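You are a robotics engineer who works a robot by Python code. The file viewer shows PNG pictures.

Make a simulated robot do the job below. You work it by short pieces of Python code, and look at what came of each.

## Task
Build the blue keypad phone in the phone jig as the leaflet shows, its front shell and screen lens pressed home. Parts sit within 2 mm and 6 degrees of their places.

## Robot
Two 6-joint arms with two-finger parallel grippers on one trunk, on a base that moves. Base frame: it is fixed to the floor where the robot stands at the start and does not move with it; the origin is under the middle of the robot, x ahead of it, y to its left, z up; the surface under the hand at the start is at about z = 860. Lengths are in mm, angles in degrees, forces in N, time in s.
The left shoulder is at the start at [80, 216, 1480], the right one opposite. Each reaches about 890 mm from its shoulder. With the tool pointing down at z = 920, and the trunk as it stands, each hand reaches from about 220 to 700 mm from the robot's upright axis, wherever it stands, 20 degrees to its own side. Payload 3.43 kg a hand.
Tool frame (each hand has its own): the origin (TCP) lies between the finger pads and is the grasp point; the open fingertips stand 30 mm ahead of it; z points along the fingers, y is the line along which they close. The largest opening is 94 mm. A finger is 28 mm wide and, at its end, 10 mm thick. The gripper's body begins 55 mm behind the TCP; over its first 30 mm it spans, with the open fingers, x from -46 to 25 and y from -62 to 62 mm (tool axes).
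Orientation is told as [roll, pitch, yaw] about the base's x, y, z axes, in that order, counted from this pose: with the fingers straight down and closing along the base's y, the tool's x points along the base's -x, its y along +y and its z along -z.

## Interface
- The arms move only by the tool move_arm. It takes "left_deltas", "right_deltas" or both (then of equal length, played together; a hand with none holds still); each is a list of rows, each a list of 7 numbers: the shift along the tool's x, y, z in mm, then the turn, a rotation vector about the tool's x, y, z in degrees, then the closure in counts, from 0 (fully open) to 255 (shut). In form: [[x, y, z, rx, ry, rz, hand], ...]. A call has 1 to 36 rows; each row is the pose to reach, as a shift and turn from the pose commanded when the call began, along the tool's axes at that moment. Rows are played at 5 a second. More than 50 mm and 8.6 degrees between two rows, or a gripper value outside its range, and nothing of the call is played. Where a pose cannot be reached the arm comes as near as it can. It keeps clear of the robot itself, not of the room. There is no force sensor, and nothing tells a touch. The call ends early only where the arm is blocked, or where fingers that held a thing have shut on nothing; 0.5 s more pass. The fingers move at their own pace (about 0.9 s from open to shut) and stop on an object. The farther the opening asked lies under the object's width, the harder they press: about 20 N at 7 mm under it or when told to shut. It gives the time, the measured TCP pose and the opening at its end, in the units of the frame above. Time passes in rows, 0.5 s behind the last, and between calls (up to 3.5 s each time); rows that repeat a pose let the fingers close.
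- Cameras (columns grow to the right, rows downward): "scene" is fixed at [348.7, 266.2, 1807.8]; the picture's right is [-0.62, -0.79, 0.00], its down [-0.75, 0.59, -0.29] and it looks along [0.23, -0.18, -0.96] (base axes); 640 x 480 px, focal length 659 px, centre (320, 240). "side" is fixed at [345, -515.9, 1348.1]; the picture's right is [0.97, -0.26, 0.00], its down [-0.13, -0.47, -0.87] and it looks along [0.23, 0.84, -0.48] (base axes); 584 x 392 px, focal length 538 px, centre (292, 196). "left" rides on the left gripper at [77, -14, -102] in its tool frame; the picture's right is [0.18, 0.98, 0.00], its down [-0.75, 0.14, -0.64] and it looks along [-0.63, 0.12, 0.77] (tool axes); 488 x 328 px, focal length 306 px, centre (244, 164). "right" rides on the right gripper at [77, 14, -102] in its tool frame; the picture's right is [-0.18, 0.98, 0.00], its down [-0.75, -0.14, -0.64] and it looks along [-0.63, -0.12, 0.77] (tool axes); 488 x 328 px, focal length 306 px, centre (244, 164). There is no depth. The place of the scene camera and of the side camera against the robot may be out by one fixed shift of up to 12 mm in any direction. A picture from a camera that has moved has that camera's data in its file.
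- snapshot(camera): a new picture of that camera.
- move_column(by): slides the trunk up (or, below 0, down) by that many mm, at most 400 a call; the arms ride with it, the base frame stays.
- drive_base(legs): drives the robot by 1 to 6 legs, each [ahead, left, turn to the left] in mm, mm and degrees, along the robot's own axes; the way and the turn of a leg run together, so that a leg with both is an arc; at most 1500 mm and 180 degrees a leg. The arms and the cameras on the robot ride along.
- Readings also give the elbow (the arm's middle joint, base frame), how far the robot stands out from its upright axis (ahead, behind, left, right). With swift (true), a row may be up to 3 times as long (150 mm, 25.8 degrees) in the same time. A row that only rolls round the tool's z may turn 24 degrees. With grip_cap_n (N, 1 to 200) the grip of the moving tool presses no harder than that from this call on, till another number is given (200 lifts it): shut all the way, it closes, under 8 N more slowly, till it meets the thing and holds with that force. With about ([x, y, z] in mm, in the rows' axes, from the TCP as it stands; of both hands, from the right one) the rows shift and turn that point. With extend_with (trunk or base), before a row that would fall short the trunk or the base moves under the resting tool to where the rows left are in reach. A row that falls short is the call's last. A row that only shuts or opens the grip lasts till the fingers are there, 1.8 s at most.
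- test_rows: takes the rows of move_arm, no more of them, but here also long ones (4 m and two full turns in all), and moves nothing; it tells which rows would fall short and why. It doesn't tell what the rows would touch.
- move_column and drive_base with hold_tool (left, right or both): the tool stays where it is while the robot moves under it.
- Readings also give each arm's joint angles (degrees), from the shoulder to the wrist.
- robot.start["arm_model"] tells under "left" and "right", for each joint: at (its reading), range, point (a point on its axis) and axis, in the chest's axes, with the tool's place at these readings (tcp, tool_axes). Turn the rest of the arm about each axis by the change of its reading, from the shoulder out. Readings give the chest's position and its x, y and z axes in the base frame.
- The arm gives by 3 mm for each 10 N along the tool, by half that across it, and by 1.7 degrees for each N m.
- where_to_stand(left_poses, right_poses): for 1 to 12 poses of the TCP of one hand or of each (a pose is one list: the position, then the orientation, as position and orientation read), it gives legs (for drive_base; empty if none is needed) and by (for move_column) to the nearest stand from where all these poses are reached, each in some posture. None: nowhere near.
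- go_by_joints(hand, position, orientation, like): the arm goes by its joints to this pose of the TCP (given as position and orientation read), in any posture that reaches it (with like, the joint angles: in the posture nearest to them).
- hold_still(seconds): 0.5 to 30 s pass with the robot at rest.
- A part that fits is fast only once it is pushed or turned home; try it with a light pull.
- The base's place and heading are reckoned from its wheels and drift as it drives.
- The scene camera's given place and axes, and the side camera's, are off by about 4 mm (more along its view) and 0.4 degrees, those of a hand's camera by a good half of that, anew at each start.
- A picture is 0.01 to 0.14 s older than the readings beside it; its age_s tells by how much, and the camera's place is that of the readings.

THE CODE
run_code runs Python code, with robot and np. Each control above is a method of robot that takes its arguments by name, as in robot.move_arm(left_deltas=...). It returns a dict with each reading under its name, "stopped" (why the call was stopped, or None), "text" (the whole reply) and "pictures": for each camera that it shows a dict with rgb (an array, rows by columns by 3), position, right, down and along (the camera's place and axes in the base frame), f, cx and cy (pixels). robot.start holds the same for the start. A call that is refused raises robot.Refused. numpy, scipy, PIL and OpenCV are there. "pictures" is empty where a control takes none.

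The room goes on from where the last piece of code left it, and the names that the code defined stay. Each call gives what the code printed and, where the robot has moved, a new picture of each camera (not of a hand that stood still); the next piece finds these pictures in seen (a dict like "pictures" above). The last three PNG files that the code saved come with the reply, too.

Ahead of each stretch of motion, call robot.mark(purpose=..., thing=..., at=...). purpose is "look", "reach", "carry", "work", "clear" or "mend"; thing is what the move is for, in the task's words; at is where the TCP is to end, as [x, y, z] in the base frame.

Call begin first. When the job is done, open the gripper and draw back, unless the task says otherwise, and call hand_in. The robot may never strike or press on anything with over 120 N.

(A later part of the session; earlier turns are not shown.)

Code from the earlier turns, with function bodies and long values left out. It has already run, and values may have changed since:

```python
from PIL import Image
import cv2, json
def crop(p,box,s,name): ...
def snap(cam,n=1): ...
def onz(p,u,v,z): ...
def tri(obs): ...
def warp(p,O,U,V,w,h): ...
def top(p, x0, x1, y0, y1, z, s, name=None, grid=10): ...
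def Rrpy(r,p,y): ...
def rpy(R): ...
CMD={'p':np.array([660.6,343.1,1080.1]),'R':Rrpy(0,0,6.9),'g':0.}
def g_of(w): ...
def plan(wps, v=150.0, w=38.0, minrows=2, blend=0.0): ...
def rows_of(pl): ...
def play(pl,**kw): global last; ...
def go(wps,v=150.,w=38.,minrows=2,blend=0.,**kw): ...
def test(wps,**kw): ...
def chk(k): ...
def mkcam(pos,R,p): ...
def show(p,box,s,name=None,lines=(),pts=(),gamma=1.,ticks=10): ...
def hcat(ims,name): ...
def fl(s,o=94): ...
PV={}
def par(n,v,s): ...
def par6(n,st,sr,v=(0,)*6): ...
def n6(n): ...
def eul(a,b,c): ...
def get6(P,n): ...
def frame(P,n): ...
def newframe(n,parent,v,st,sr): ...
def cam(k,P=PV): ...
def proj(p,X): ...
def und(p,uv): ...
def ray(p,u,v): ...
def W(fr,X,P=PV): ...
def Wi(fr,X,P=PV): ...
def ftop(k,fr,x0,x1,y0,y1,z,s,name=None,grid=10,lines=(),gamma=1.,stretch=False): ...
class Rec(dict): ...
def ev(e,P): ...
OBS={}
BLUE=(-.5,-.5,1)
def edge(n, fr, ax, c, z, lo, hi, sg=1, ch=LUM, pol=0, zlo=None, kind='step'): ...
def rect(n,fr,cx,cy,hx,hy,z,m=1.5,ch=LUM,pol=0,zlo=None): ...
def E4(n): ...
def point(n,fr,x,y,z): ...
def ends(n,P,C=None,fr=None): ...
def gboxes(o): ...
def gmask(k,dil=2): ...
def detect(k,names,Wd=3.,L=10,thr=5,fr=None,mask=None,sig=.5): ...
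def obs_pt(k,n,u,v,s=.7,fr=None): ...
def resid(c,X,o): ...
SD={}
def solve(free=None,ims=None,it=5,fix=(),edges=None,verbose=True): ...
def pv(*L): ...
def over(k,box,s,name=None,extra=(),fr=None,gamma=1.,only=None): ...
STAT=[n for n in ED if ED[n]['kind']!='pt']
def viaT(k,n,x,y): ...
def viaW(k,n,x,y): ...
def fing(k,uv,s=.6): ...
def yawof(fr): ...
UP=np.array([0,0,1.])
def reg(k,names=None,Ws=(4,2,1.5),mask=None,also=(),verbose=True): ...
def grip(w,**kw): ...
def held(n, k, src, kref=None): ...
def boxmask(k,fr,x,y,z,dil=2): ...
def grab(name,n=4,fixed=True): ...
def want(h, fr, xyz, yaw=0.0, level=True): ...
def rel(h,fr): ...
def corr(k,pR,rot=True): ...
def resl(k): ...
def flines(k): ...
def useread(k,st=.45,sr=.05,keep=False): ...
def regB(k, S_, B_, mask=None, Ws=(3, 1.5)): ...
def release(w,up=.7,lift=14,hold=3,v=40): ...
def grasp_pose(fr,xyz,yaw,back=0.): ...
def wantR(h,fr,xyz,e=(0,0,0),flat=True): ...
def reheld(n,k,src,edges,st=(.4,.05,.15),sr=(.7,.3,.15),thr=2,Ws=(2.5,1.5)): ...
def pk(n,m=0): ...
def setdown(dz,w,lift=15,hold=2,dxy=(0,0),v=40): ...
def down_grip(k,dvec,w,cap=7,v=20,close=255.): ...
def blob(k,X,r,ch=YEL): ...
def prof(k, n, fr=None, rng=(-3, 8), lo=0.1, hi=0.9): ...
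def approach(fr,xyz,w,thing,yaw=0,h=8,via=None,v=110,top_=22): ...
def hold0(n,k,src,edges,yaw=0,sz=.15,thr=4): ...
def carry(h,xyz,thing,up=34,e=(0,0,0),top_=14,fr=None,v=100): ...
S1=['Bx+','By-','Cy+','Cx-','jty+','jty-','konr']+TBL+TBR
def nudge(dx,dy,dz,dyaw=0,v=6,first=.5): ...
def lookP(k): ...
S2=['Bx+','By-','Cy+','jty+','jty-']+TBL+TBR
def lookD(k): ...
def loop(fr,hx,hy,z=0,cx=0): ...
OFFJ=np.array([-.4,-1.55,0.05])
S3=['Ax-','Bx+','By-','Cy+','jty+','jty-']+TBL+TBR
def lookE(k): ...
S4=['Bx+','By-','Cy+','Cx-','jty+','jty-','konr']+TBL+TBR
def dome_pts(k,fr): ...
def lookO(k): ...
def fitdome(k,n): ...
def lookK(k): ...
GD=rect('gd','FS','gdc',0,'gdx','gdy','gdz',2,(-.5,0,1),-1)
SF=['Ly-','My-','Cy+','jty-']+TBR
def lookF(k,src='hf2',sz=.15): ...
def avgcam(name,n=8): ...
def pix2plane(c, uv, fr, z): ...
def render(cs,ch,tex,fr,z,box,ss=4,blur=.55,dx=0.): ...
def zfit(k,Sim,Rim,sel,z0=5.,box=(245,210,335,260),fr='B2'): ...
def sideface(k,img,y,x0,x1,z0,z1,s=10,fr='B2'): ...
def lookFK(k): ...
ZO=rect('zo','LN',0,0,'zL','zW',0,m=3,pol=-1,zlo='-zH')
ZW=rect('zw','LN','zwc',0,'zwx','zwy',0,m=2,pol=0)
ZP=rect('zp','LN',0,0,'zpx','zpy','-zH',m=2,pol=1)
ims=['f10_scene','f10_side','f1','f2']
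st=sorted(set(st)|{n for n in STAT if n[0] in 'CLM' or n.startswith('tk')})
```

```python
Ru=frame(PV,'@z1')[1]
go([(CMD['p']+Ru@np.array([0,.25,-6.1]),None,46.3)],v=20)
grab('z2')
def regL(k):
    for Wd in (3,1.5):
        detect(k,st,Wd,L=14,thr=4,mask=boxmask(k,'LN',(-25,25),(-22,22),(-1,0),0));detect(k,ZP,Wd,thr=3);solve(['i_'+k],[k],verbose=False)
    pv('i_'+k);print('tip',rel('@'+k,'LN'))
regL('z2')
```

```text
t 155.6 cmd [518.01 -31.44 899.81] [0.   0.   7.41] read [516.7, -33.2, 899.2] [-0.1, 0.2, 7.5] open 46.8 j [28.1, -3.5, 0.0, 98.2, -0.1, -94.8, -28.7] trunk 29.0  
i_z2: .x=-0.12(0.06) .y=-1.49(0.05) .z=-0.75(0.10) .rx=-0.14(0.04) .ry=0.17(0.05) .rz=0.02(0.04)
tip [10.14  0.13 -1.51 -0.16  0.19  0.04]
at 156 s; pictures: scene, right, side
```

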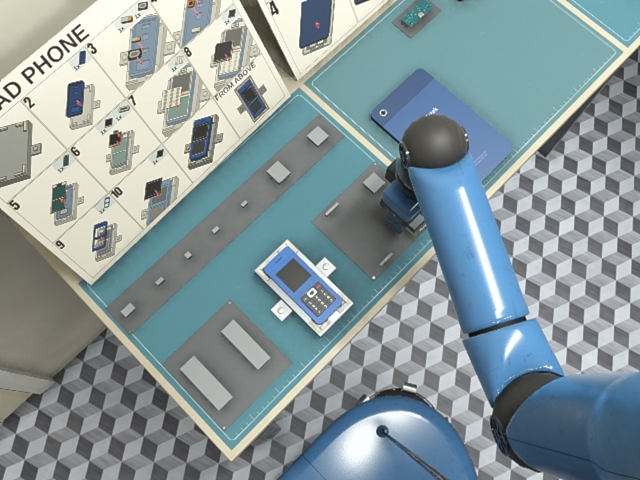

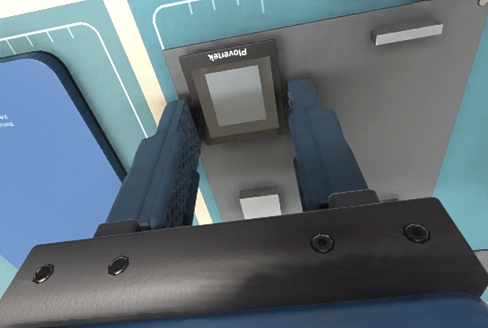

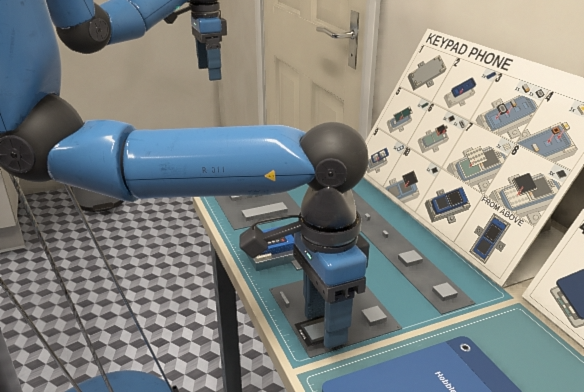

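```python
play([(CMD['p'],CMD['R'],255.)],grip_cap_n=7)
grab('z3');regL('z3')
show(cam('z3'),(160,20,320,160),7,'a.png',gamma=.7)
```

```text
t 156.8 cmd [518.01 -31.44 899.81] [0.   0.   7.41] read [516.7, -33.6, 899.6] [-0.1, 0.2, 7.5] open 41.6 j [28.1, -3.5, 0.0, 98.3, -0.1, -94.9, -28.7] trunk 29.0  
i_z3: .x=-0.06(0.06) .y=-1.90(0.05) .z=-0.35(0.10) .rx=-0.14(0.04) .ry=0.17(0.05) .rz=0.02(0.04)
tip [10.15 -0.29 -1.1  -0.16  0.19  0.05]
at 157 s; pictures: scene, right, side, a.png
```

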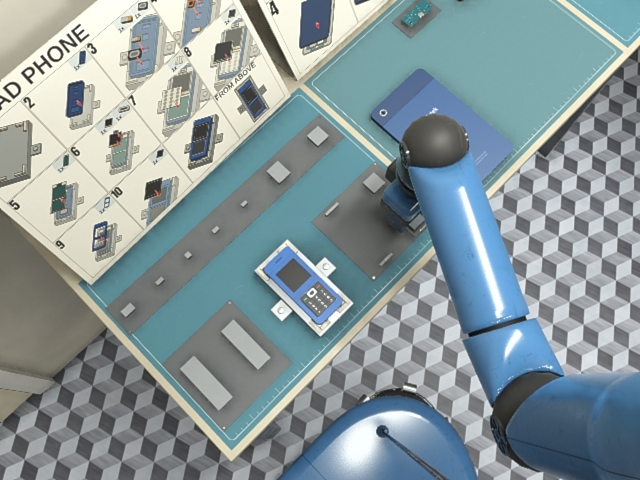

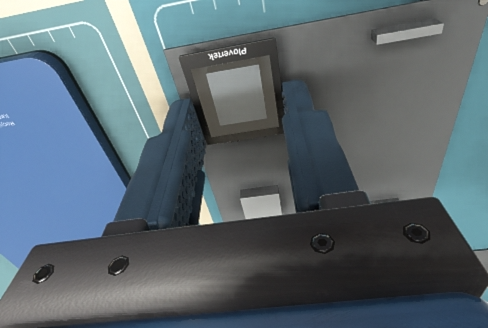

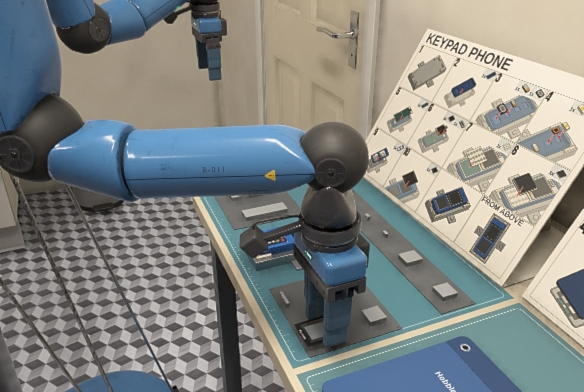

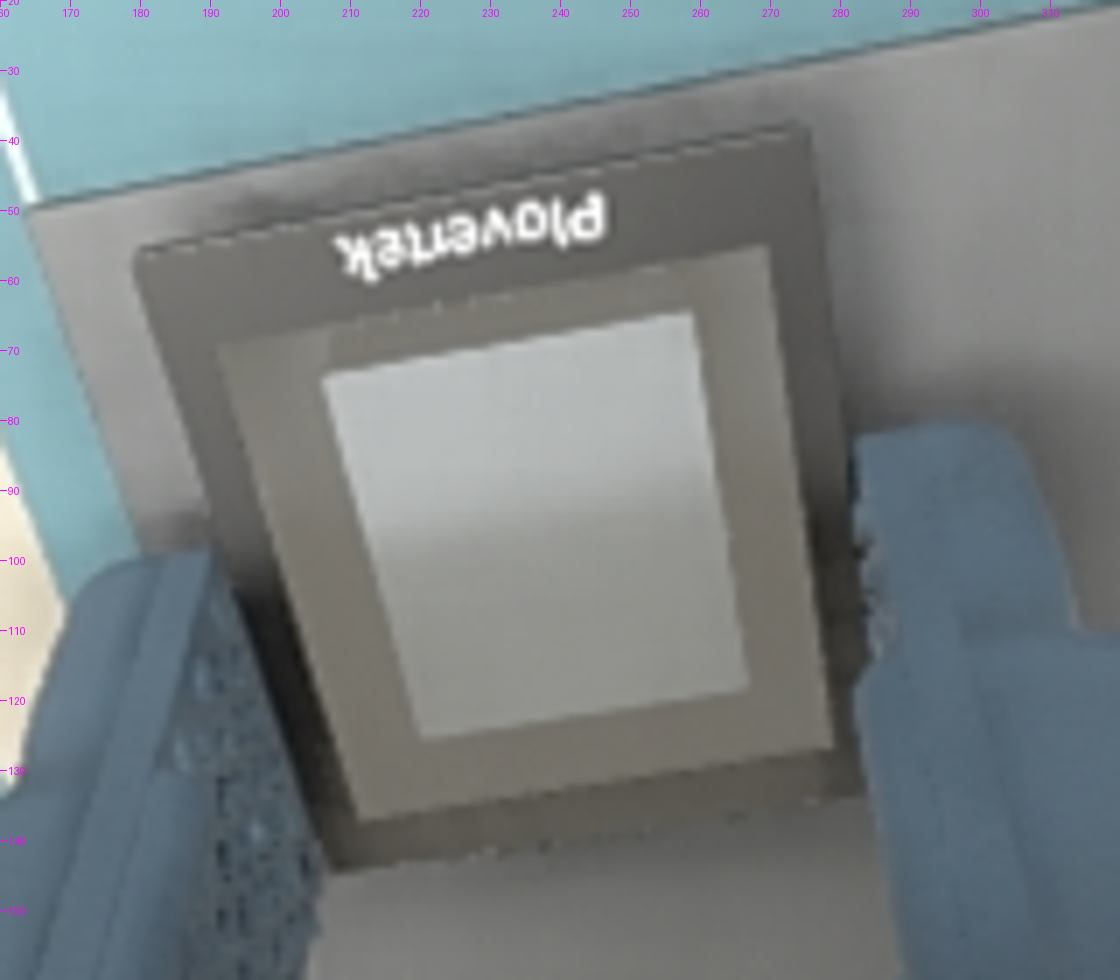

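```python
for k in ['f1','f2']:
    for n in ZW: OBS.pop((k,n),None)
detect('z2',ZO+ZW,1.8,thr=3)
solve(['zwc','zwx','zwy'],['z1','z2']);print({k:(round(float(PV[k]),2)) for k in PV if k.startswith('z')});resl('z2')
hold0('hz3','z3','LN',ZO+ZW,sz=.2,thr=2.5)
a=ftop('f11','F',-14,52,-28,28,0.25,16,grid=0)
g=a.astype(float).mean(2);g=g-cv2.GaussianBlur(g,(0,0),20);Image.fromarray(np.clip(128+g*7,0,255).astype(np.uint8)).save('a.png')
xs=52-(np.arange(a.shape[0])+.5)/16;ys=28-(np.arange(a.shape[1])+.5)/16
b=a[...,2].astype(float)
p=b[:,abs(ys)<14].mean(1)
print(' '.join(f'{x:.2f}:{v:.0f}' for x,v in list(zip(xs,p))[::4] if 40<x<47 or -10<x<-3))
p=b[(xs>18)&(xs<40)].mean(0)
print(' '.join(f'{x:.2f}:{v:.0f}' for x,v in list(zip(ys,p))[::4] if 19<abs(x)<26))
```

```text
n 193 med 0.155 p90 0.33 step 0.0
{'zL': 24.09, 'zW': 21.11, 'zH': 0.8, 'zwc': 1.19, 'zwx': 18.39, 'zwy': 17.52, 'zpx': 13.99, 'zpy': 12.01}
z2 {'Cx-': -0.24, 'Cy+': -0.15, 'Lx-': -0.04, 'My-': 0.18, 'tk7': 0.41, 'zpx-': 0.21, 'zpx+': 0.04, 'zpy-': -0.16, 'zpy+': 0.04, 'zox-': 0.23, 'zox+': 0.13, 'zoy-': -0.51, 'zoy+': -0.15, 'zwx-': 0.16, 'zwx+': 0.07, 'zwy-': 0.01, 'zwy+': -0.05}
hz3: .x=-10.30(0.08) .y=-0.04(0.04) .z=0.97(0.15) .rx=0.10(0.48) .ry=-0.43(0.24) .rz=0.04(0.18)
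z3 {'Cx-': -0.23, 'Cy+': -0.12, 'Lx-': 0.04, 'My-': 0.11, 'tk7': 0.4, 'zpx-': 0.18, 'zpx+': 0.0, 'zpy-': -0.24, 'zpy+': 0.13, 'zox-': 0.08, 'zox+': 0.39, 'zoy-': -0.15, 'zoy+': 0.08, 'zwx-': -0.04, 'zwx+': -0.05, 'zwy-': 0.13, 'zwy+': -0.03}
46.97:179 46.72:178 46.47:177 46.22:175 45.97:173 45.72:172 45.47:170 45.22:168 44.97:166 44.72:163 44.47:160 44.22:154 43.97:144 43.72:133 43.47:125 43.22:126 42.97:135 42.72:147 42.47:158 42.22:164 41.97:165 41.72:165 41.47:164 41.22:163 40.97:163 40.72:163 40.47:163 40.22:164 -3.03:116 -3.28:117 -3.53:118 -3.78:118 -4.03:119 -4.28:119 -4.53:119 -4.78:119 -5.03:118 -5.28:116 -5.53:115 -5.78:115 -6.03:115 -6.28:116 -6.53:116 -6.78:111 -7.03:103 -7.28:102 -7.53:111 -7.78:123 -8.03:128 -8.28:130 -8.53:130 -8.78:130 -9.03:131 -9.28:133 -9.53:136 -9.78:140
25.97:66 25.72:69 25.47:78 25.22:91 24.97:103 24.72:111 24.47:116 24.22:119 23.97:120 23.72:121 23.47:120 23.22:119 22.97:118 22.72:117 22.47:116 22.22:116 21.97:116 21.72:118 21.47:120 21.22:122 20.97:122 20.72:121 20.47:121 20.22:121 19.97:121 19.72:121 19.47:121 19.22:121 -19.03:164 -19.28:163 -19.53:163 -19.78:163 -20.03:164 -20.28:164 -20.53:163 -20.78:160 -21.03:154 -21.28:150 -21.53:150 -21.78:155 -22.03:158 -22.28:159 -22.53:159 -22.78:160 -23.03:161 -23.28:161 -23.53:160 -23.78:156 -24.03:151 -24.28:149 -24.53:152 -24.78:163 -25.03:174 -25.28:178 -25.53:174 -25.78:168
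at 157 s; pictures: a.png
```

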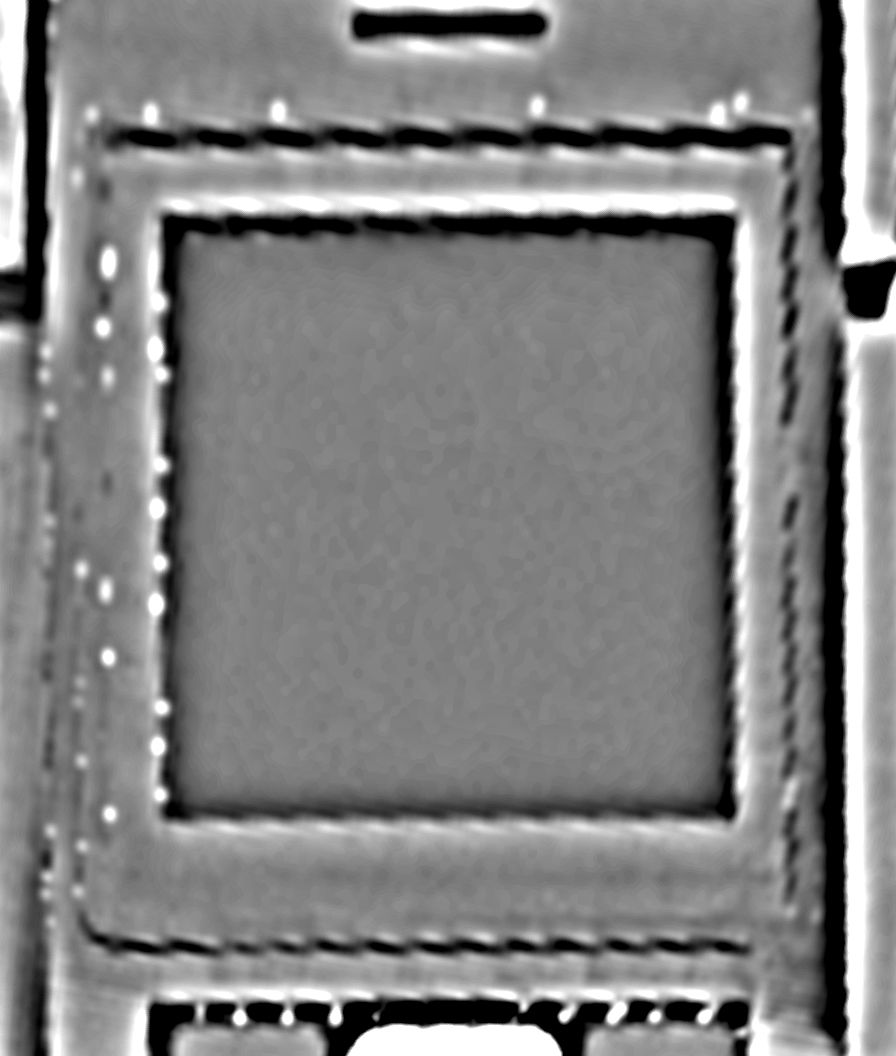

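```python
print(OFFJ)
carry('hz3',[19.1,0,4.8],'screen lens',up=34,e=(0,-3.5,0),fr='F',v=90)
grab('z4')
show(cam('z4'),(140,0,340,200),5,'a.png',gamma=.8)
```

```text
[-0.4  -1.55  0.05]
t 160.7 cmd [551.32 164.08 923.03] [ 0.06 -3.47  7.05] read [551.1, 162.7, 923.8] [0.0, -3.5, 7.0] open 41.6 j [-5.5, -2.5, 0.0, 101.5, -0.3, -95.6, 5.4] trunk 29.0
at 161 s; pictures: scene, right, side, a.png
```

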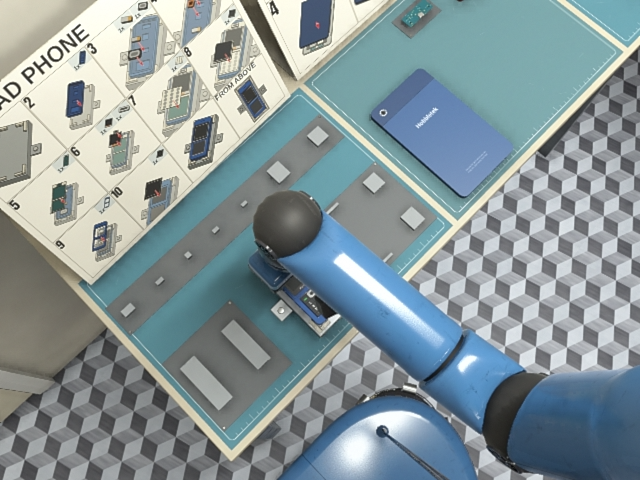

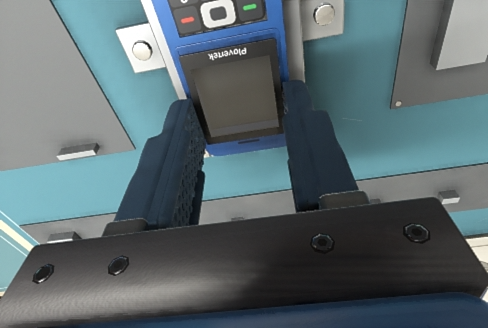

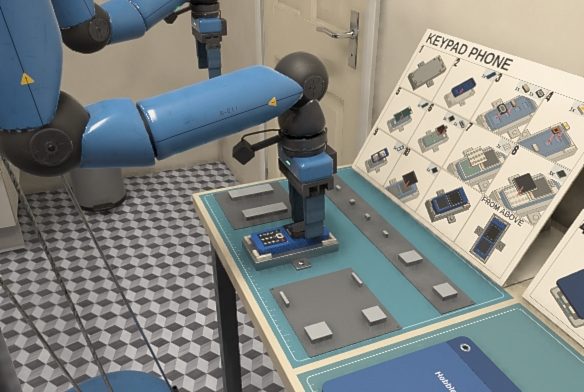

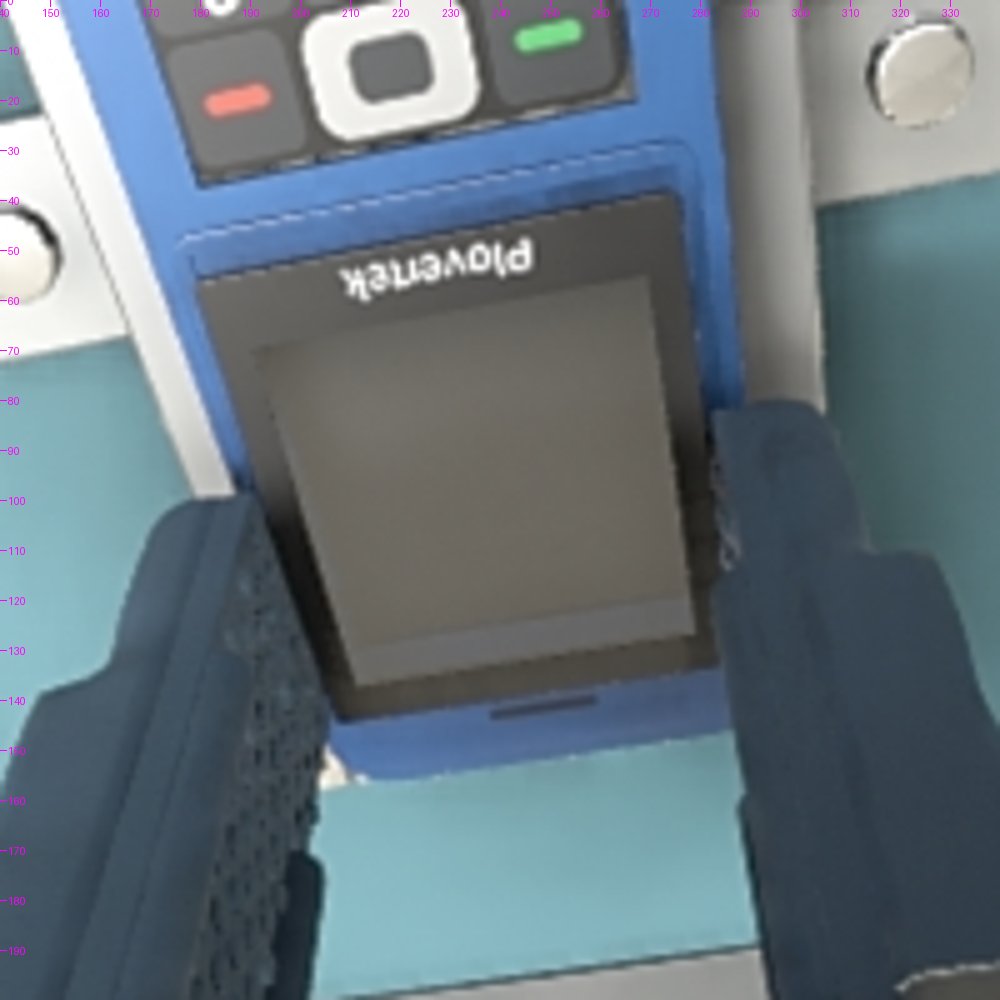

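```python
print(S1,S2,S3,S4,BLUE)
ZB=rect('zb','LN',0,0,'zL','zW',0,m=3,ch=BLUE,pol=-1,zlo='-zH')
SZ=sorted(set(S1)|{'Ax-','Ax+','Cx+'})
def lookZ(k,src='hz3',new=True):
    if new: grab(k)
    n='h'+k;newframe(n,'@'+k,[PV[a] for a in n6(src)],(.2,.08,.15),(.3,.6,.2))
    for Wd in(2,1.3): detect(k,ZB+ZW,Wd,fr=n,thr=2.5);solve([n],[k],verbose=False)
    pv(n);m=boxmask(k,n,(-24.5,24.5),(-21.5,21.5),(-1,0),0)
    for Wd in(3,1.5):
        detect(k,SZ,Wd,L=14,thr=4,mask=m|boxmask(k,'F',(-58,58),(-25,25),(-8,0),0));solve(['i_'+k],[k],verbose=False)
    f='F'+k;newframe(f,'B2',[PV[a] for a in n6('F')],(.3,.3,.01),(.01,.01,.15))
    for Wd in(2,1.3):
        detect(k,['gkx+','gky+','gtx+','gty-','gty+'],Wd,fr=f,thr=3,mask=m);solve([f],[k],verbose=False)
    pv('i_'+k);pv(f);resl(k)
    for fr in('F',f): print(fr,'lens',rel(n,fr),'near',Wi(fr,W(n,[-24.05,0,-.8])).round(2),'far',Wi(fr,W(n,[24.05,0,-.8])).round(2),'tip',rel('@'+k,fr)[:3])
lookZ('z4',new=False)
over('z4',(100,0,400,240),4,'a.png')
```

```text
['Bx+', 'By-', 'Cy+', 'Cx-', 'jty+', 'jty-', 'konr', 'tbl', 'tbln', 'tblf', 'tbr', 'tbrn', 'tbrf'] ['Bx+', 'By-', 'Cy+', 'jty+', 'jty-', 'tbl', 'tbln', 'tblf', 'tbr', 'tbrn', 'tbrf'] ['Ax-', 'Bx+', 'By-', 'Cy+', 'jty+', 'jty-', 'tbl', 'tbln', 'tblf', 'tbr', 'tbrn', 'tbrf'] ['Bx+', 'By-', 'Cy+', 'Cx-', 'jty+', 'jty-', 'konr', 'tbl', 'tbln', 'tblf', 'tbr', 'tbrn', 'tbrf'] (-0.5, -0.5, 1)
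hz4: .x=-10.12(0.07) .y=-0.05(0.04) .z=0.83(0.12) .rx=0.13(0.26) .ry=0.08(0.22) .rz=0.08(0.13)
i_z4: .x=-0.36(0.10) .y=-1.66(0.06) .z=0.63(0.08) .rx=-0.06(0.04) .ry=-0.02(0.04) .rz=-0.04(0.03)
Fz4: .x=0.21(0.06) .y=-0.44(0.05) .z=3.72(0.01) .rx=0.00(0.01) .ry=-0.00(0.01) .rz=-0.18(0.12)
z4 {'zbx-': 0.45, 'zbx+': -0.06, 'zby-': -0.32, 'zby+': 0.29, 'zwx-': -0.22, 'zwx+': -0.06, 'zwy-': 0.09, 'zwy+': -0.11, 'Ax-': 0.13, 'Bx+': 0.01, 'By-': 0.03, 'Cx+': -0.13, 'Cy+': -0.03, 'jty+': 0.35, 'jty-': -0.25, 'tbl': 0.21, 'tblf': -0.02, 'tbr': 0.08, 'tbrf': -0.06, 'tbrn': 0.17, 'gkx+': 0.08, 'gky+': 0.03, 'gtx+': -0.54, 'gty-': -0.49, 'gty+': 0.22}
F lens [19.32 -0.16  5.25  0.07 -3.43  0.  ] near [-4.64 -0.15  3.01] far [43.37 -0.15  5.89] tip [29.47 -0.11  5.04]
Fz4 lens [19.24 -0.02  5.25  0.07 -3.43  0.06] near [-4.72 -0.04  3.01] far [43.29  0.01  5.89] tip [29.39  0.03  5.04]
at 161 s; pictures: a.png
```

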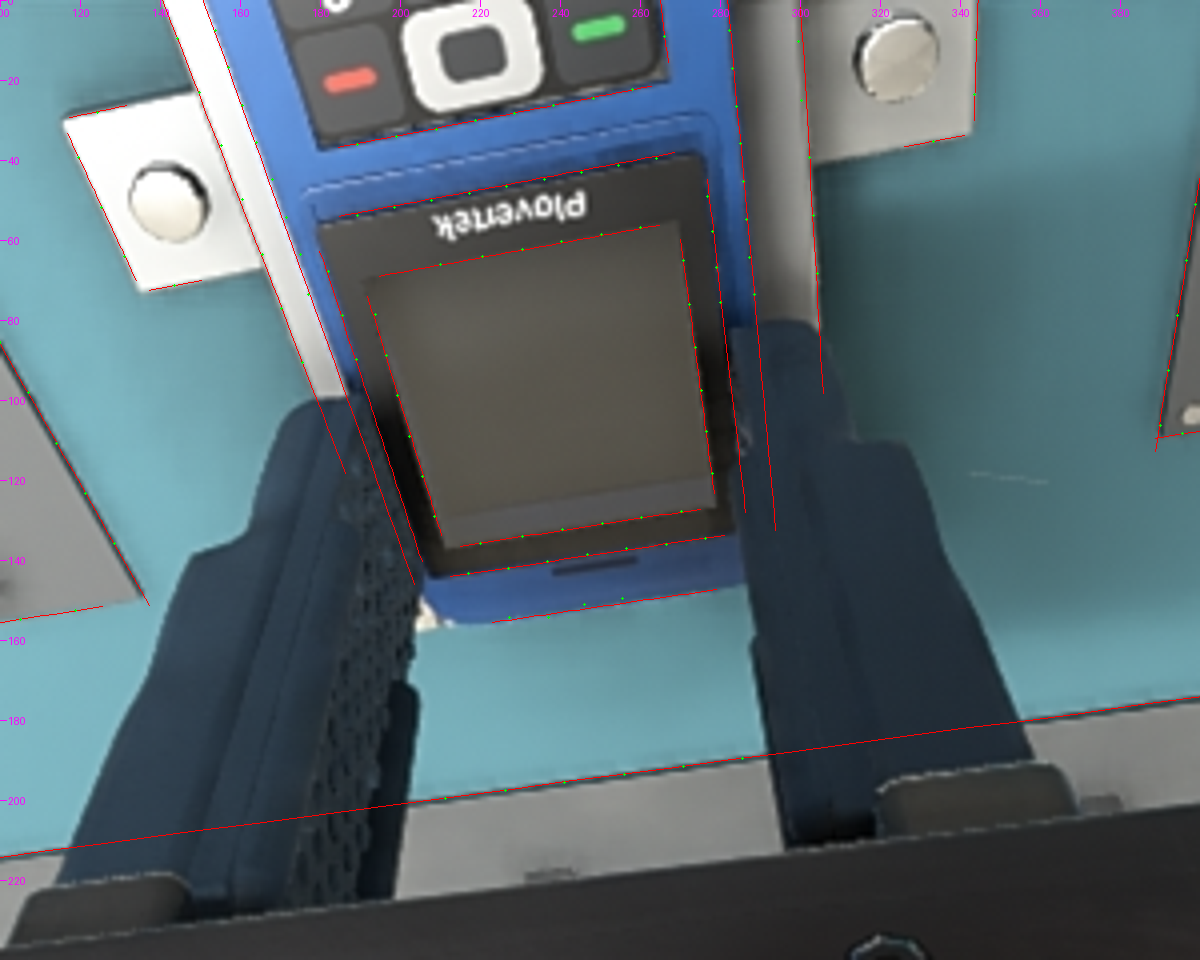

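```python
nudge(-.1,.05,-2.7)
lookZ('z5','hz4')
def seatview(k,name='a.png',fr='F',z=.3):
    a=ftop(k,fr,-14,58,-28,28,z,15,grid=0,gamma=.7,lines=[W(fr,np.array([[-5.6,-21.4,z],[-5.6,21.4,z],[43.2,21.4,z],[43.2,-21.4,z],[-5.6,-21.4,z]]))])
    b=ftop(k,fr,-14,58,-28,28,z,15,grid=0,gamma=.7)
    Image.fromarray(np.hstack([a,b])).save(name)
seatview('z5',fr='Fz5')
```

```text
t 162.0 cmd [551.21 164.12 920.33] [ 0.06 -3.47  7.05] read [550.4, 162.5, 920.8] [0.0, -3.5, 7.0] open 41.6 j [-5.6, -2.5, 0.0, 101.0, -0.3, -95.1, 5.5] trunk 29.0  
hz5: .x=-10.22(0.07) .y=-0.10(0.04) .z=0.76(0.12) .rx=0.03(0.26) .ry=0.55(0.21) .rz=0.17(0.13)
i_z5: .x=-0.48(0.09) .y=-1.02(0.06) .z=0.43(0.08) .rx=-0.06(0.04) .ry=-0.02(0.04) .rz=-0.04(0.03)
Fz5: .x=0.32(0.06) .y=-0.43(0.05) .z=3.72(0.01) .rx=0.00(0.01) .ry=-0.00(0.01) .rz=-0.13(0.12)
z5 {'zbx-': 0.41, 'zbx+': 0.01, 'zby-': -0.13, 'zby+': 0.24, 'zwx-': -0.27, 'zwx+': -0.12, 'zwy-': 0.26, 'zwy+': -0.29, 'Ax-': 0.13, 'Bx+': 0.03, 'By-': 0.02, 'Cx+': -0.15, 'Cy+': -0.0, 'jty+': 0.08, 'jty-': -0.22, 'tbl': 0.23, 'tblf': -0.02, 'tbr': 0.09, 'tbrf': -0.1, 'tbrn': 0.13, 'gkx+': 0.15, 'gky+': 0.08, 'gtx+': -0.89, 'gty-': -0.6, 'gty+': 0.24}
F lens [19.09  0.49  2.27 -0.04 -2.96  0.1 ] near [-4.89  0.45  0.23] far [43.15  0.53  2.71] tip [29.34  0.58  2.13]
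Fz5 lens [18.9   0.6   2.27 -0.04 -2.96  0.11] near [-5.08  0.56  0.23] far [42.96  0.65  2.72] tip [29.15  0.69  2.14]
at 162 s; pictures: scene, side, a.png
```

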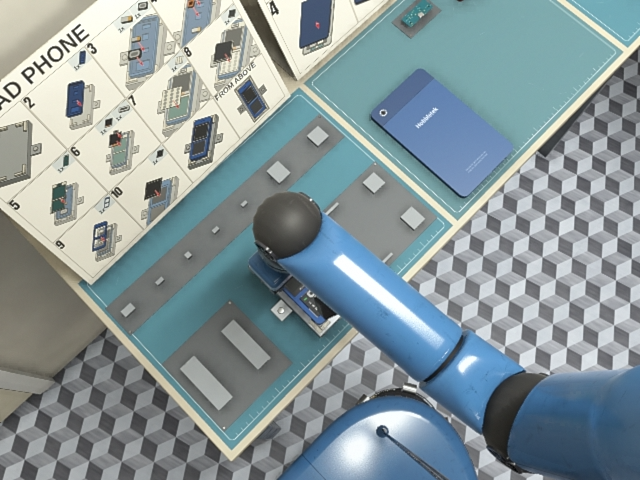

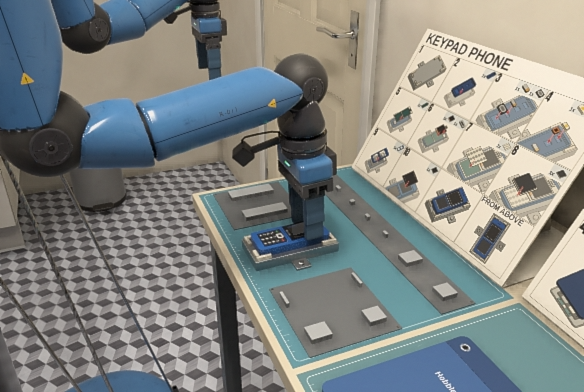

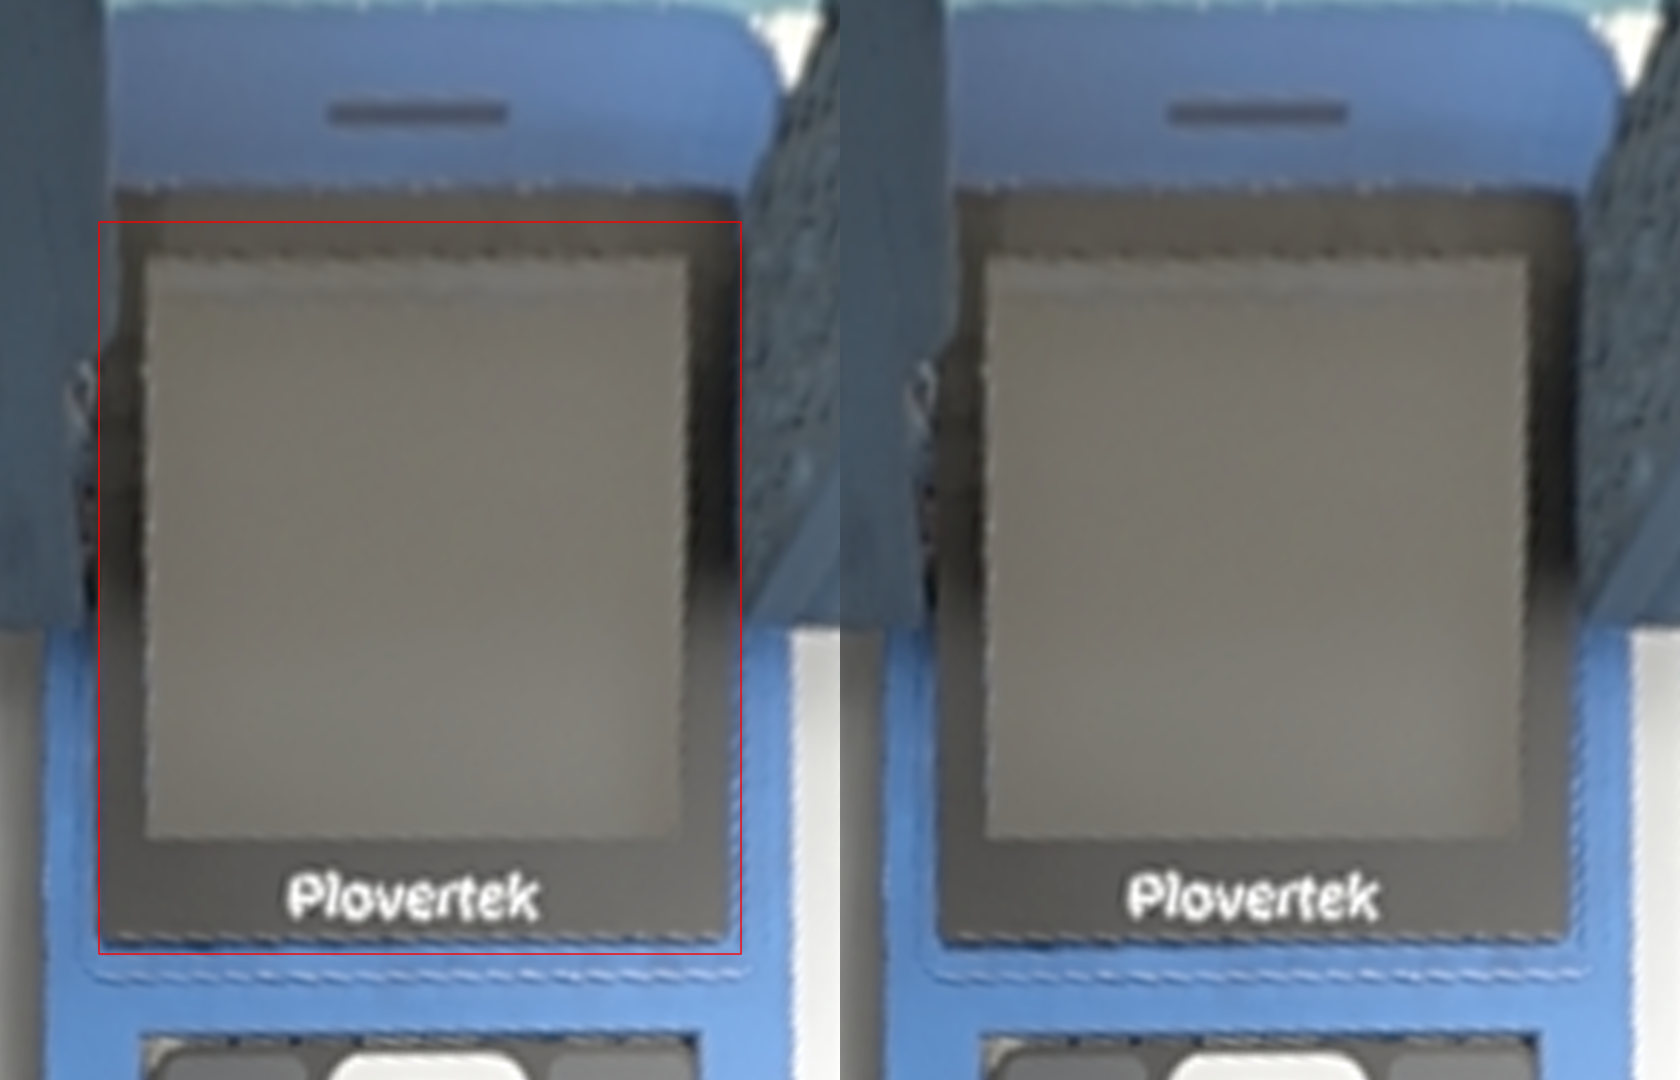

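```python
nudge(0,-.35,-.4,first=0)
lookZ('z6','hz5')
seatview('z6',fr='Fz6')
```

```text
t 162.7 cmd [551.26 163.77 919.93] [ 0.06 -3.47  7.05] read [549.6, 161.9, 921.0] [0.0, -3.5, 7.0] open 41.6 j [-5.5, -2.6, 0.0, 101.1, -0.3, -95.0, 5.4] trunk 29.0  
hz6: .x=-10.15(0.07) .y=-0.10(0.04) .z=0.72(0.12) .rx=0.01(0.26) .ry=0.66(0.23) .rz=0.15(0.13)
i_z6: .x=-0.96(0.09) .y=-1.35(0.06) .z=0.62(0.08) .rx=-0.05(0.04) .ry=-0.02(0.04) .rz=-0.04(0.03)
Fz6: .x=0.31(0.06) .y=-0.41(0.05) .z=3.72(0.01) .rx=0.00(0.01) .ry=-0.00(0.01) .rz=-0.13(0.12)
z6 {'zbx-': 0.78, 'zbx+': 0.06, 'zby-': -0.2, 'zby+': 0.17, 'zwx-': -0.41, 'zwx+': -0.12, 'zwy-': 0.26, 'zwy+': -0.23, 'Ax-': 0.11, 'Bx+': 0.04, 'By-': 0.03, 'Cx+': -0.13, 'Cy+': -0.0, 'jty+': 0.02, 'jty-': -0.25, 'tbl': 0.37, 'tblf': -0.03, 'tbr': 0.08, 'tbrf': -0.07, 'tbrn': 0.13, 'gkx+': 0.15, 'gky+': 0.1, 'gtx+': -1.0, 'gty-': -0.51, 'gty+': 0.25}
F lens [18.64 -0.13  2.03 -0.06 -2.85  0.08] near [-5.34 -0.16  0.03] far [42.7  -0.09  2.43] tip [28.82 -0.03  1.93]
Fz6 lens [18.45 -0.03  2.03 -0.06 -2.85  0.09] near [-5.53 -0.07  0.04] far [42.51  0.    2.43] tip [28.63  0.06  1.93]
at 163 s; pictures: scene, side, a.png
```

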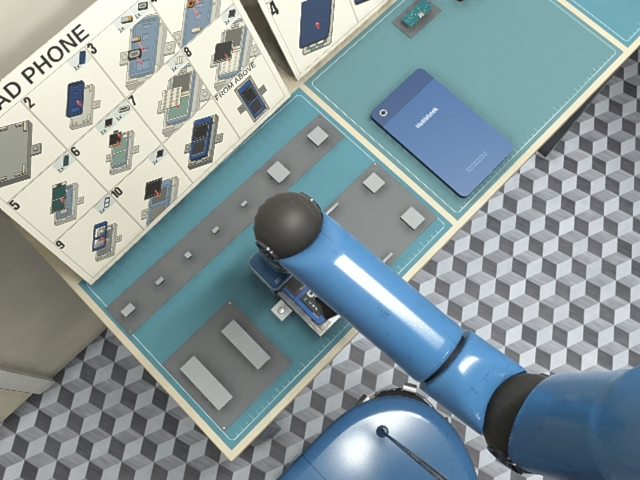

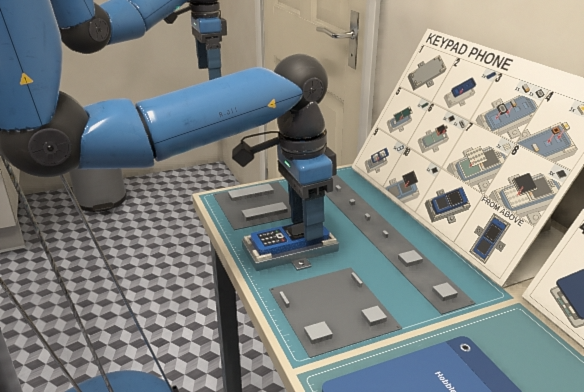

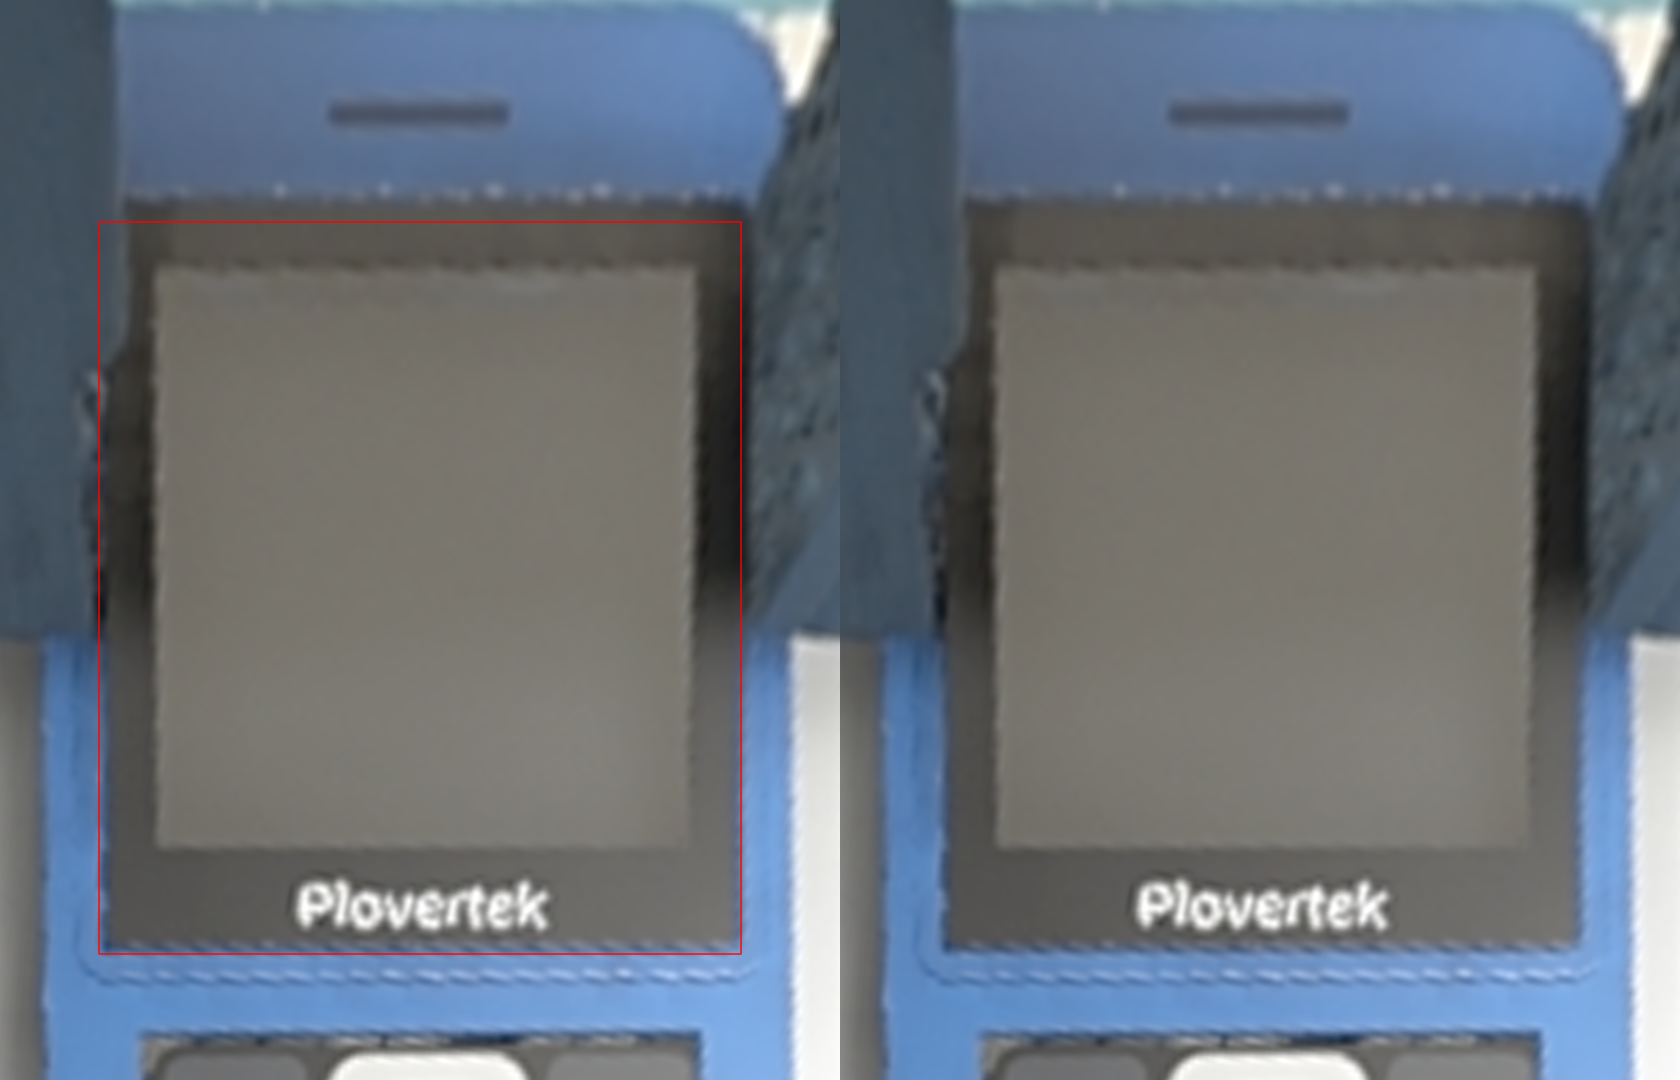

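```python
robot.mark(purpose='clear',thing='screen lens',at=(CMD['p']+7*UP).tolist())
release(47,up=-.2,lift=7,hold=3)
grab('z7')
def lookZ2(k,new=False):
    if new: grab(k)
    for Wd in(3,1.5):
        detect(k,SZ,Wd,L=14,thr=4,mask=boxmask(k,'F',(-58,58),(-25,25),(-8,0),0));solve(['i_'+k],[k],verbose=False)
    f='F'+k;newframe(f,'B2',[PV[a] for a in n6('F')],(.3,.3,.01),(.01,.01,.15))
    for Wd in(2,1.3):
        detect(k,['gkx+','gky+','gtx+','gty-','gty+'],Wd,fr=f,thr=3);solve([f],[k],verbose=False)
    n='Z'+k;newframe(n,f,[18.7,0,.7,0,0,0],(1,1,.3),(.4,.4,1))
    for Wd in(2,1.3): detect(k,ZB+ZW,Wd,fr=n,thr=2.5);solve([n],[k],verbose=False)
    pv('i_'+k);pv(f);pv(n);resl(k);print('tip',rel('@'+k,f))
    seatview(k,fr=f,z=.6)
lookZ2('z7')
```

```text
t 164.5 cmd [551.26 163.77 926.73] [ 0.06 -3.47  7.05] read [550.2, 161.2, 926.4] [0.0, -3.5, 7.0] open 46.8 j [-5.4, -2.5, 0.0, 102.2, -0.3, -96.2, 5.3] trunk 29.0  
i_z7: .x=-0.30(0.10) .y=-1.86(0.06) .z=0.66(0.09) .rx=-0.05(0.04) .ry=-0.03(0.04) .rz=-0.04(0.03)
Fz7: .x=0.43(0.06) .y=-0.61(0.05) .z=3.72(0.01) .rx=0.00(0.01) .ry=-0.00(0.01) .rz=-0.14(0.12)
Zz7: .x=18.81(0.11) .y=0.00(0.05) .z=1.37(0.19) .rx=-0.23(0.32) .ry=-0.54(0.22) .rz=-0.02(0.17)
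z7 {'Ax-': 0.08, 'Bx+': 0.02, 'By-': 0.05, 'Cx+': -0.15, 'Cy+': -0.02, 'jty+': 0.07, 'jty-': -0.26, 'tbl': 0.39, 'tblf': -0.1, 'tbr': 0.06, 'tbrf': -0.06, 'tbrn': 0.22, 'gkx+': 0.06, 'gky+': 0.1, 'gtx+': -0.28, 'gty-': -0.53, 'gty+': 0.25, 'zbx-': 0.25, 'zbx+': 0.14, 'zby-': 0.04, 'zby+': -0.0, 'zwx-': -0.39, 'zwx+': -0.02, 'zwy-': 0.32, 'zwy+': -0.34}
tip [29.11 -0.31  8.77 -0.05 -3.52 -0.05]
at 165 s; pictures: scene, right, side, a.png
```

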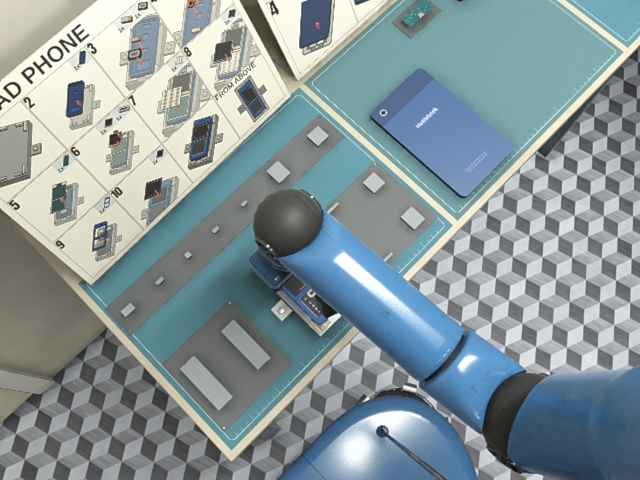

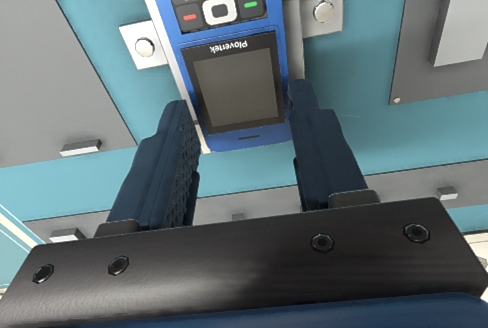

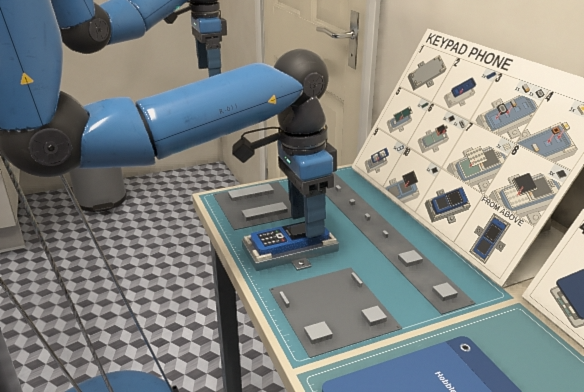

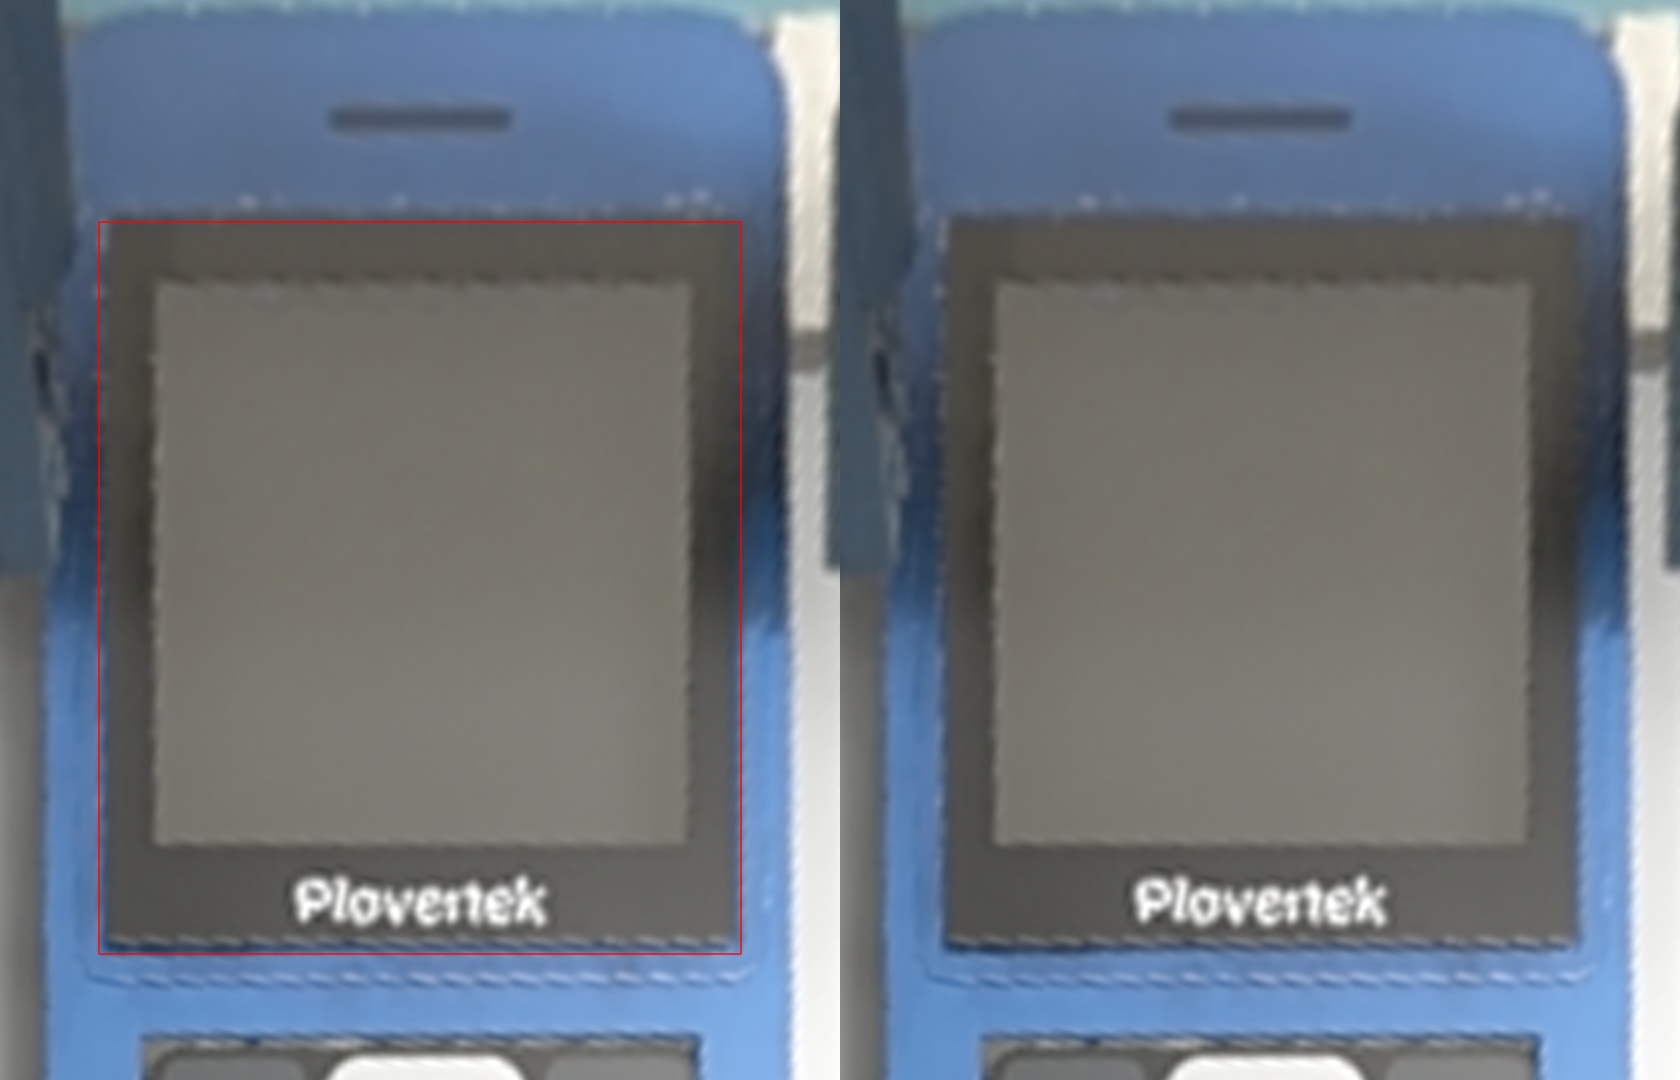

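```python
E_=np.array([-.45,-1.5,.5]);Rl=Rrpy(0,0,yawof('Fz7'))
tp=lambda x,y,z:W('Fz7',[x,y,z])+30*UP-E_
robot.mark(purpose='work',thing='screen lens',at=(W('Fz7',[18.8,0,.8])+30*UP).tolist())
pl=plan([(tp(21,0,4),Rl,18)],v=20)
pl+=[(tp(*q),Rl,g_of(18)) for q in [(20.8,0,1.8),(20.6,0,.4),(19.9,0,-.1),(19.2,0,-.4),(18.5,0,-.7)]]
print(len(pl));play(pl)
grab('z8')
lookZ2('z8')
```

```text
9
t 166.8 cmd [542.64 162.65 917.48] [0.   0.   7.07] read [542.6, 161.2, 920.3] [0.0, -0.2, 7.0] open 20.6 j [-5.4, -2.1, 0.0, 100.5, 0.0, -98.0, 5.3] trunk 29.0  
i_z8: .x=0.50(0.09) .y=-1.42(0.06) .z=2.47(0.09) .rx=0.02(0.04) .ry=-0.23(0.05) .rz=-0.05(0.03)
Fz8: .x=0.05(0.06) .y=-0.59(0.05) .z=3.72(0.01) .rx=0.00(0.01) .ry=-0.00(0.01) .rz=-0.06(0.12)
Zz8: .x=18.81(0.12) .y=-0.02(0.12) .z=0.50(0.21) .rx=0.01(0.38) .ry=0.03(0.23) .rz=0.20(0.36)
z8 {'Bx+': -0.16, 'By-': 0.15, 'Cx+': -0.25, 'Cy+': -0.16, 'jty+': -0.04, 'jty-': -0.27, 'tbl': 0.46, 'tblf': 0.25, 'tbln': 0.16, 'tbr': -0.08, 'tbrf': 0.03, 'tbrn': 0.42, 'gkx+': -0.01, 'gky+': 0.11, 'gty-': -0.76, 'gty+': 0.19, 'zbx-': 0.45, 'zbx+': 0.07, 'zby-': 0.01, 'zby+': 0.16, 'zwx-': -0.53, 'zwx+': -0.07, 'zwy-': -0.11, 'zwy+': -0.26}
tip [19.95 -0.09  1.27 -0.06 -0.27 -0.13]
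at 167 s; pictures: scene, right, side, a.png
```

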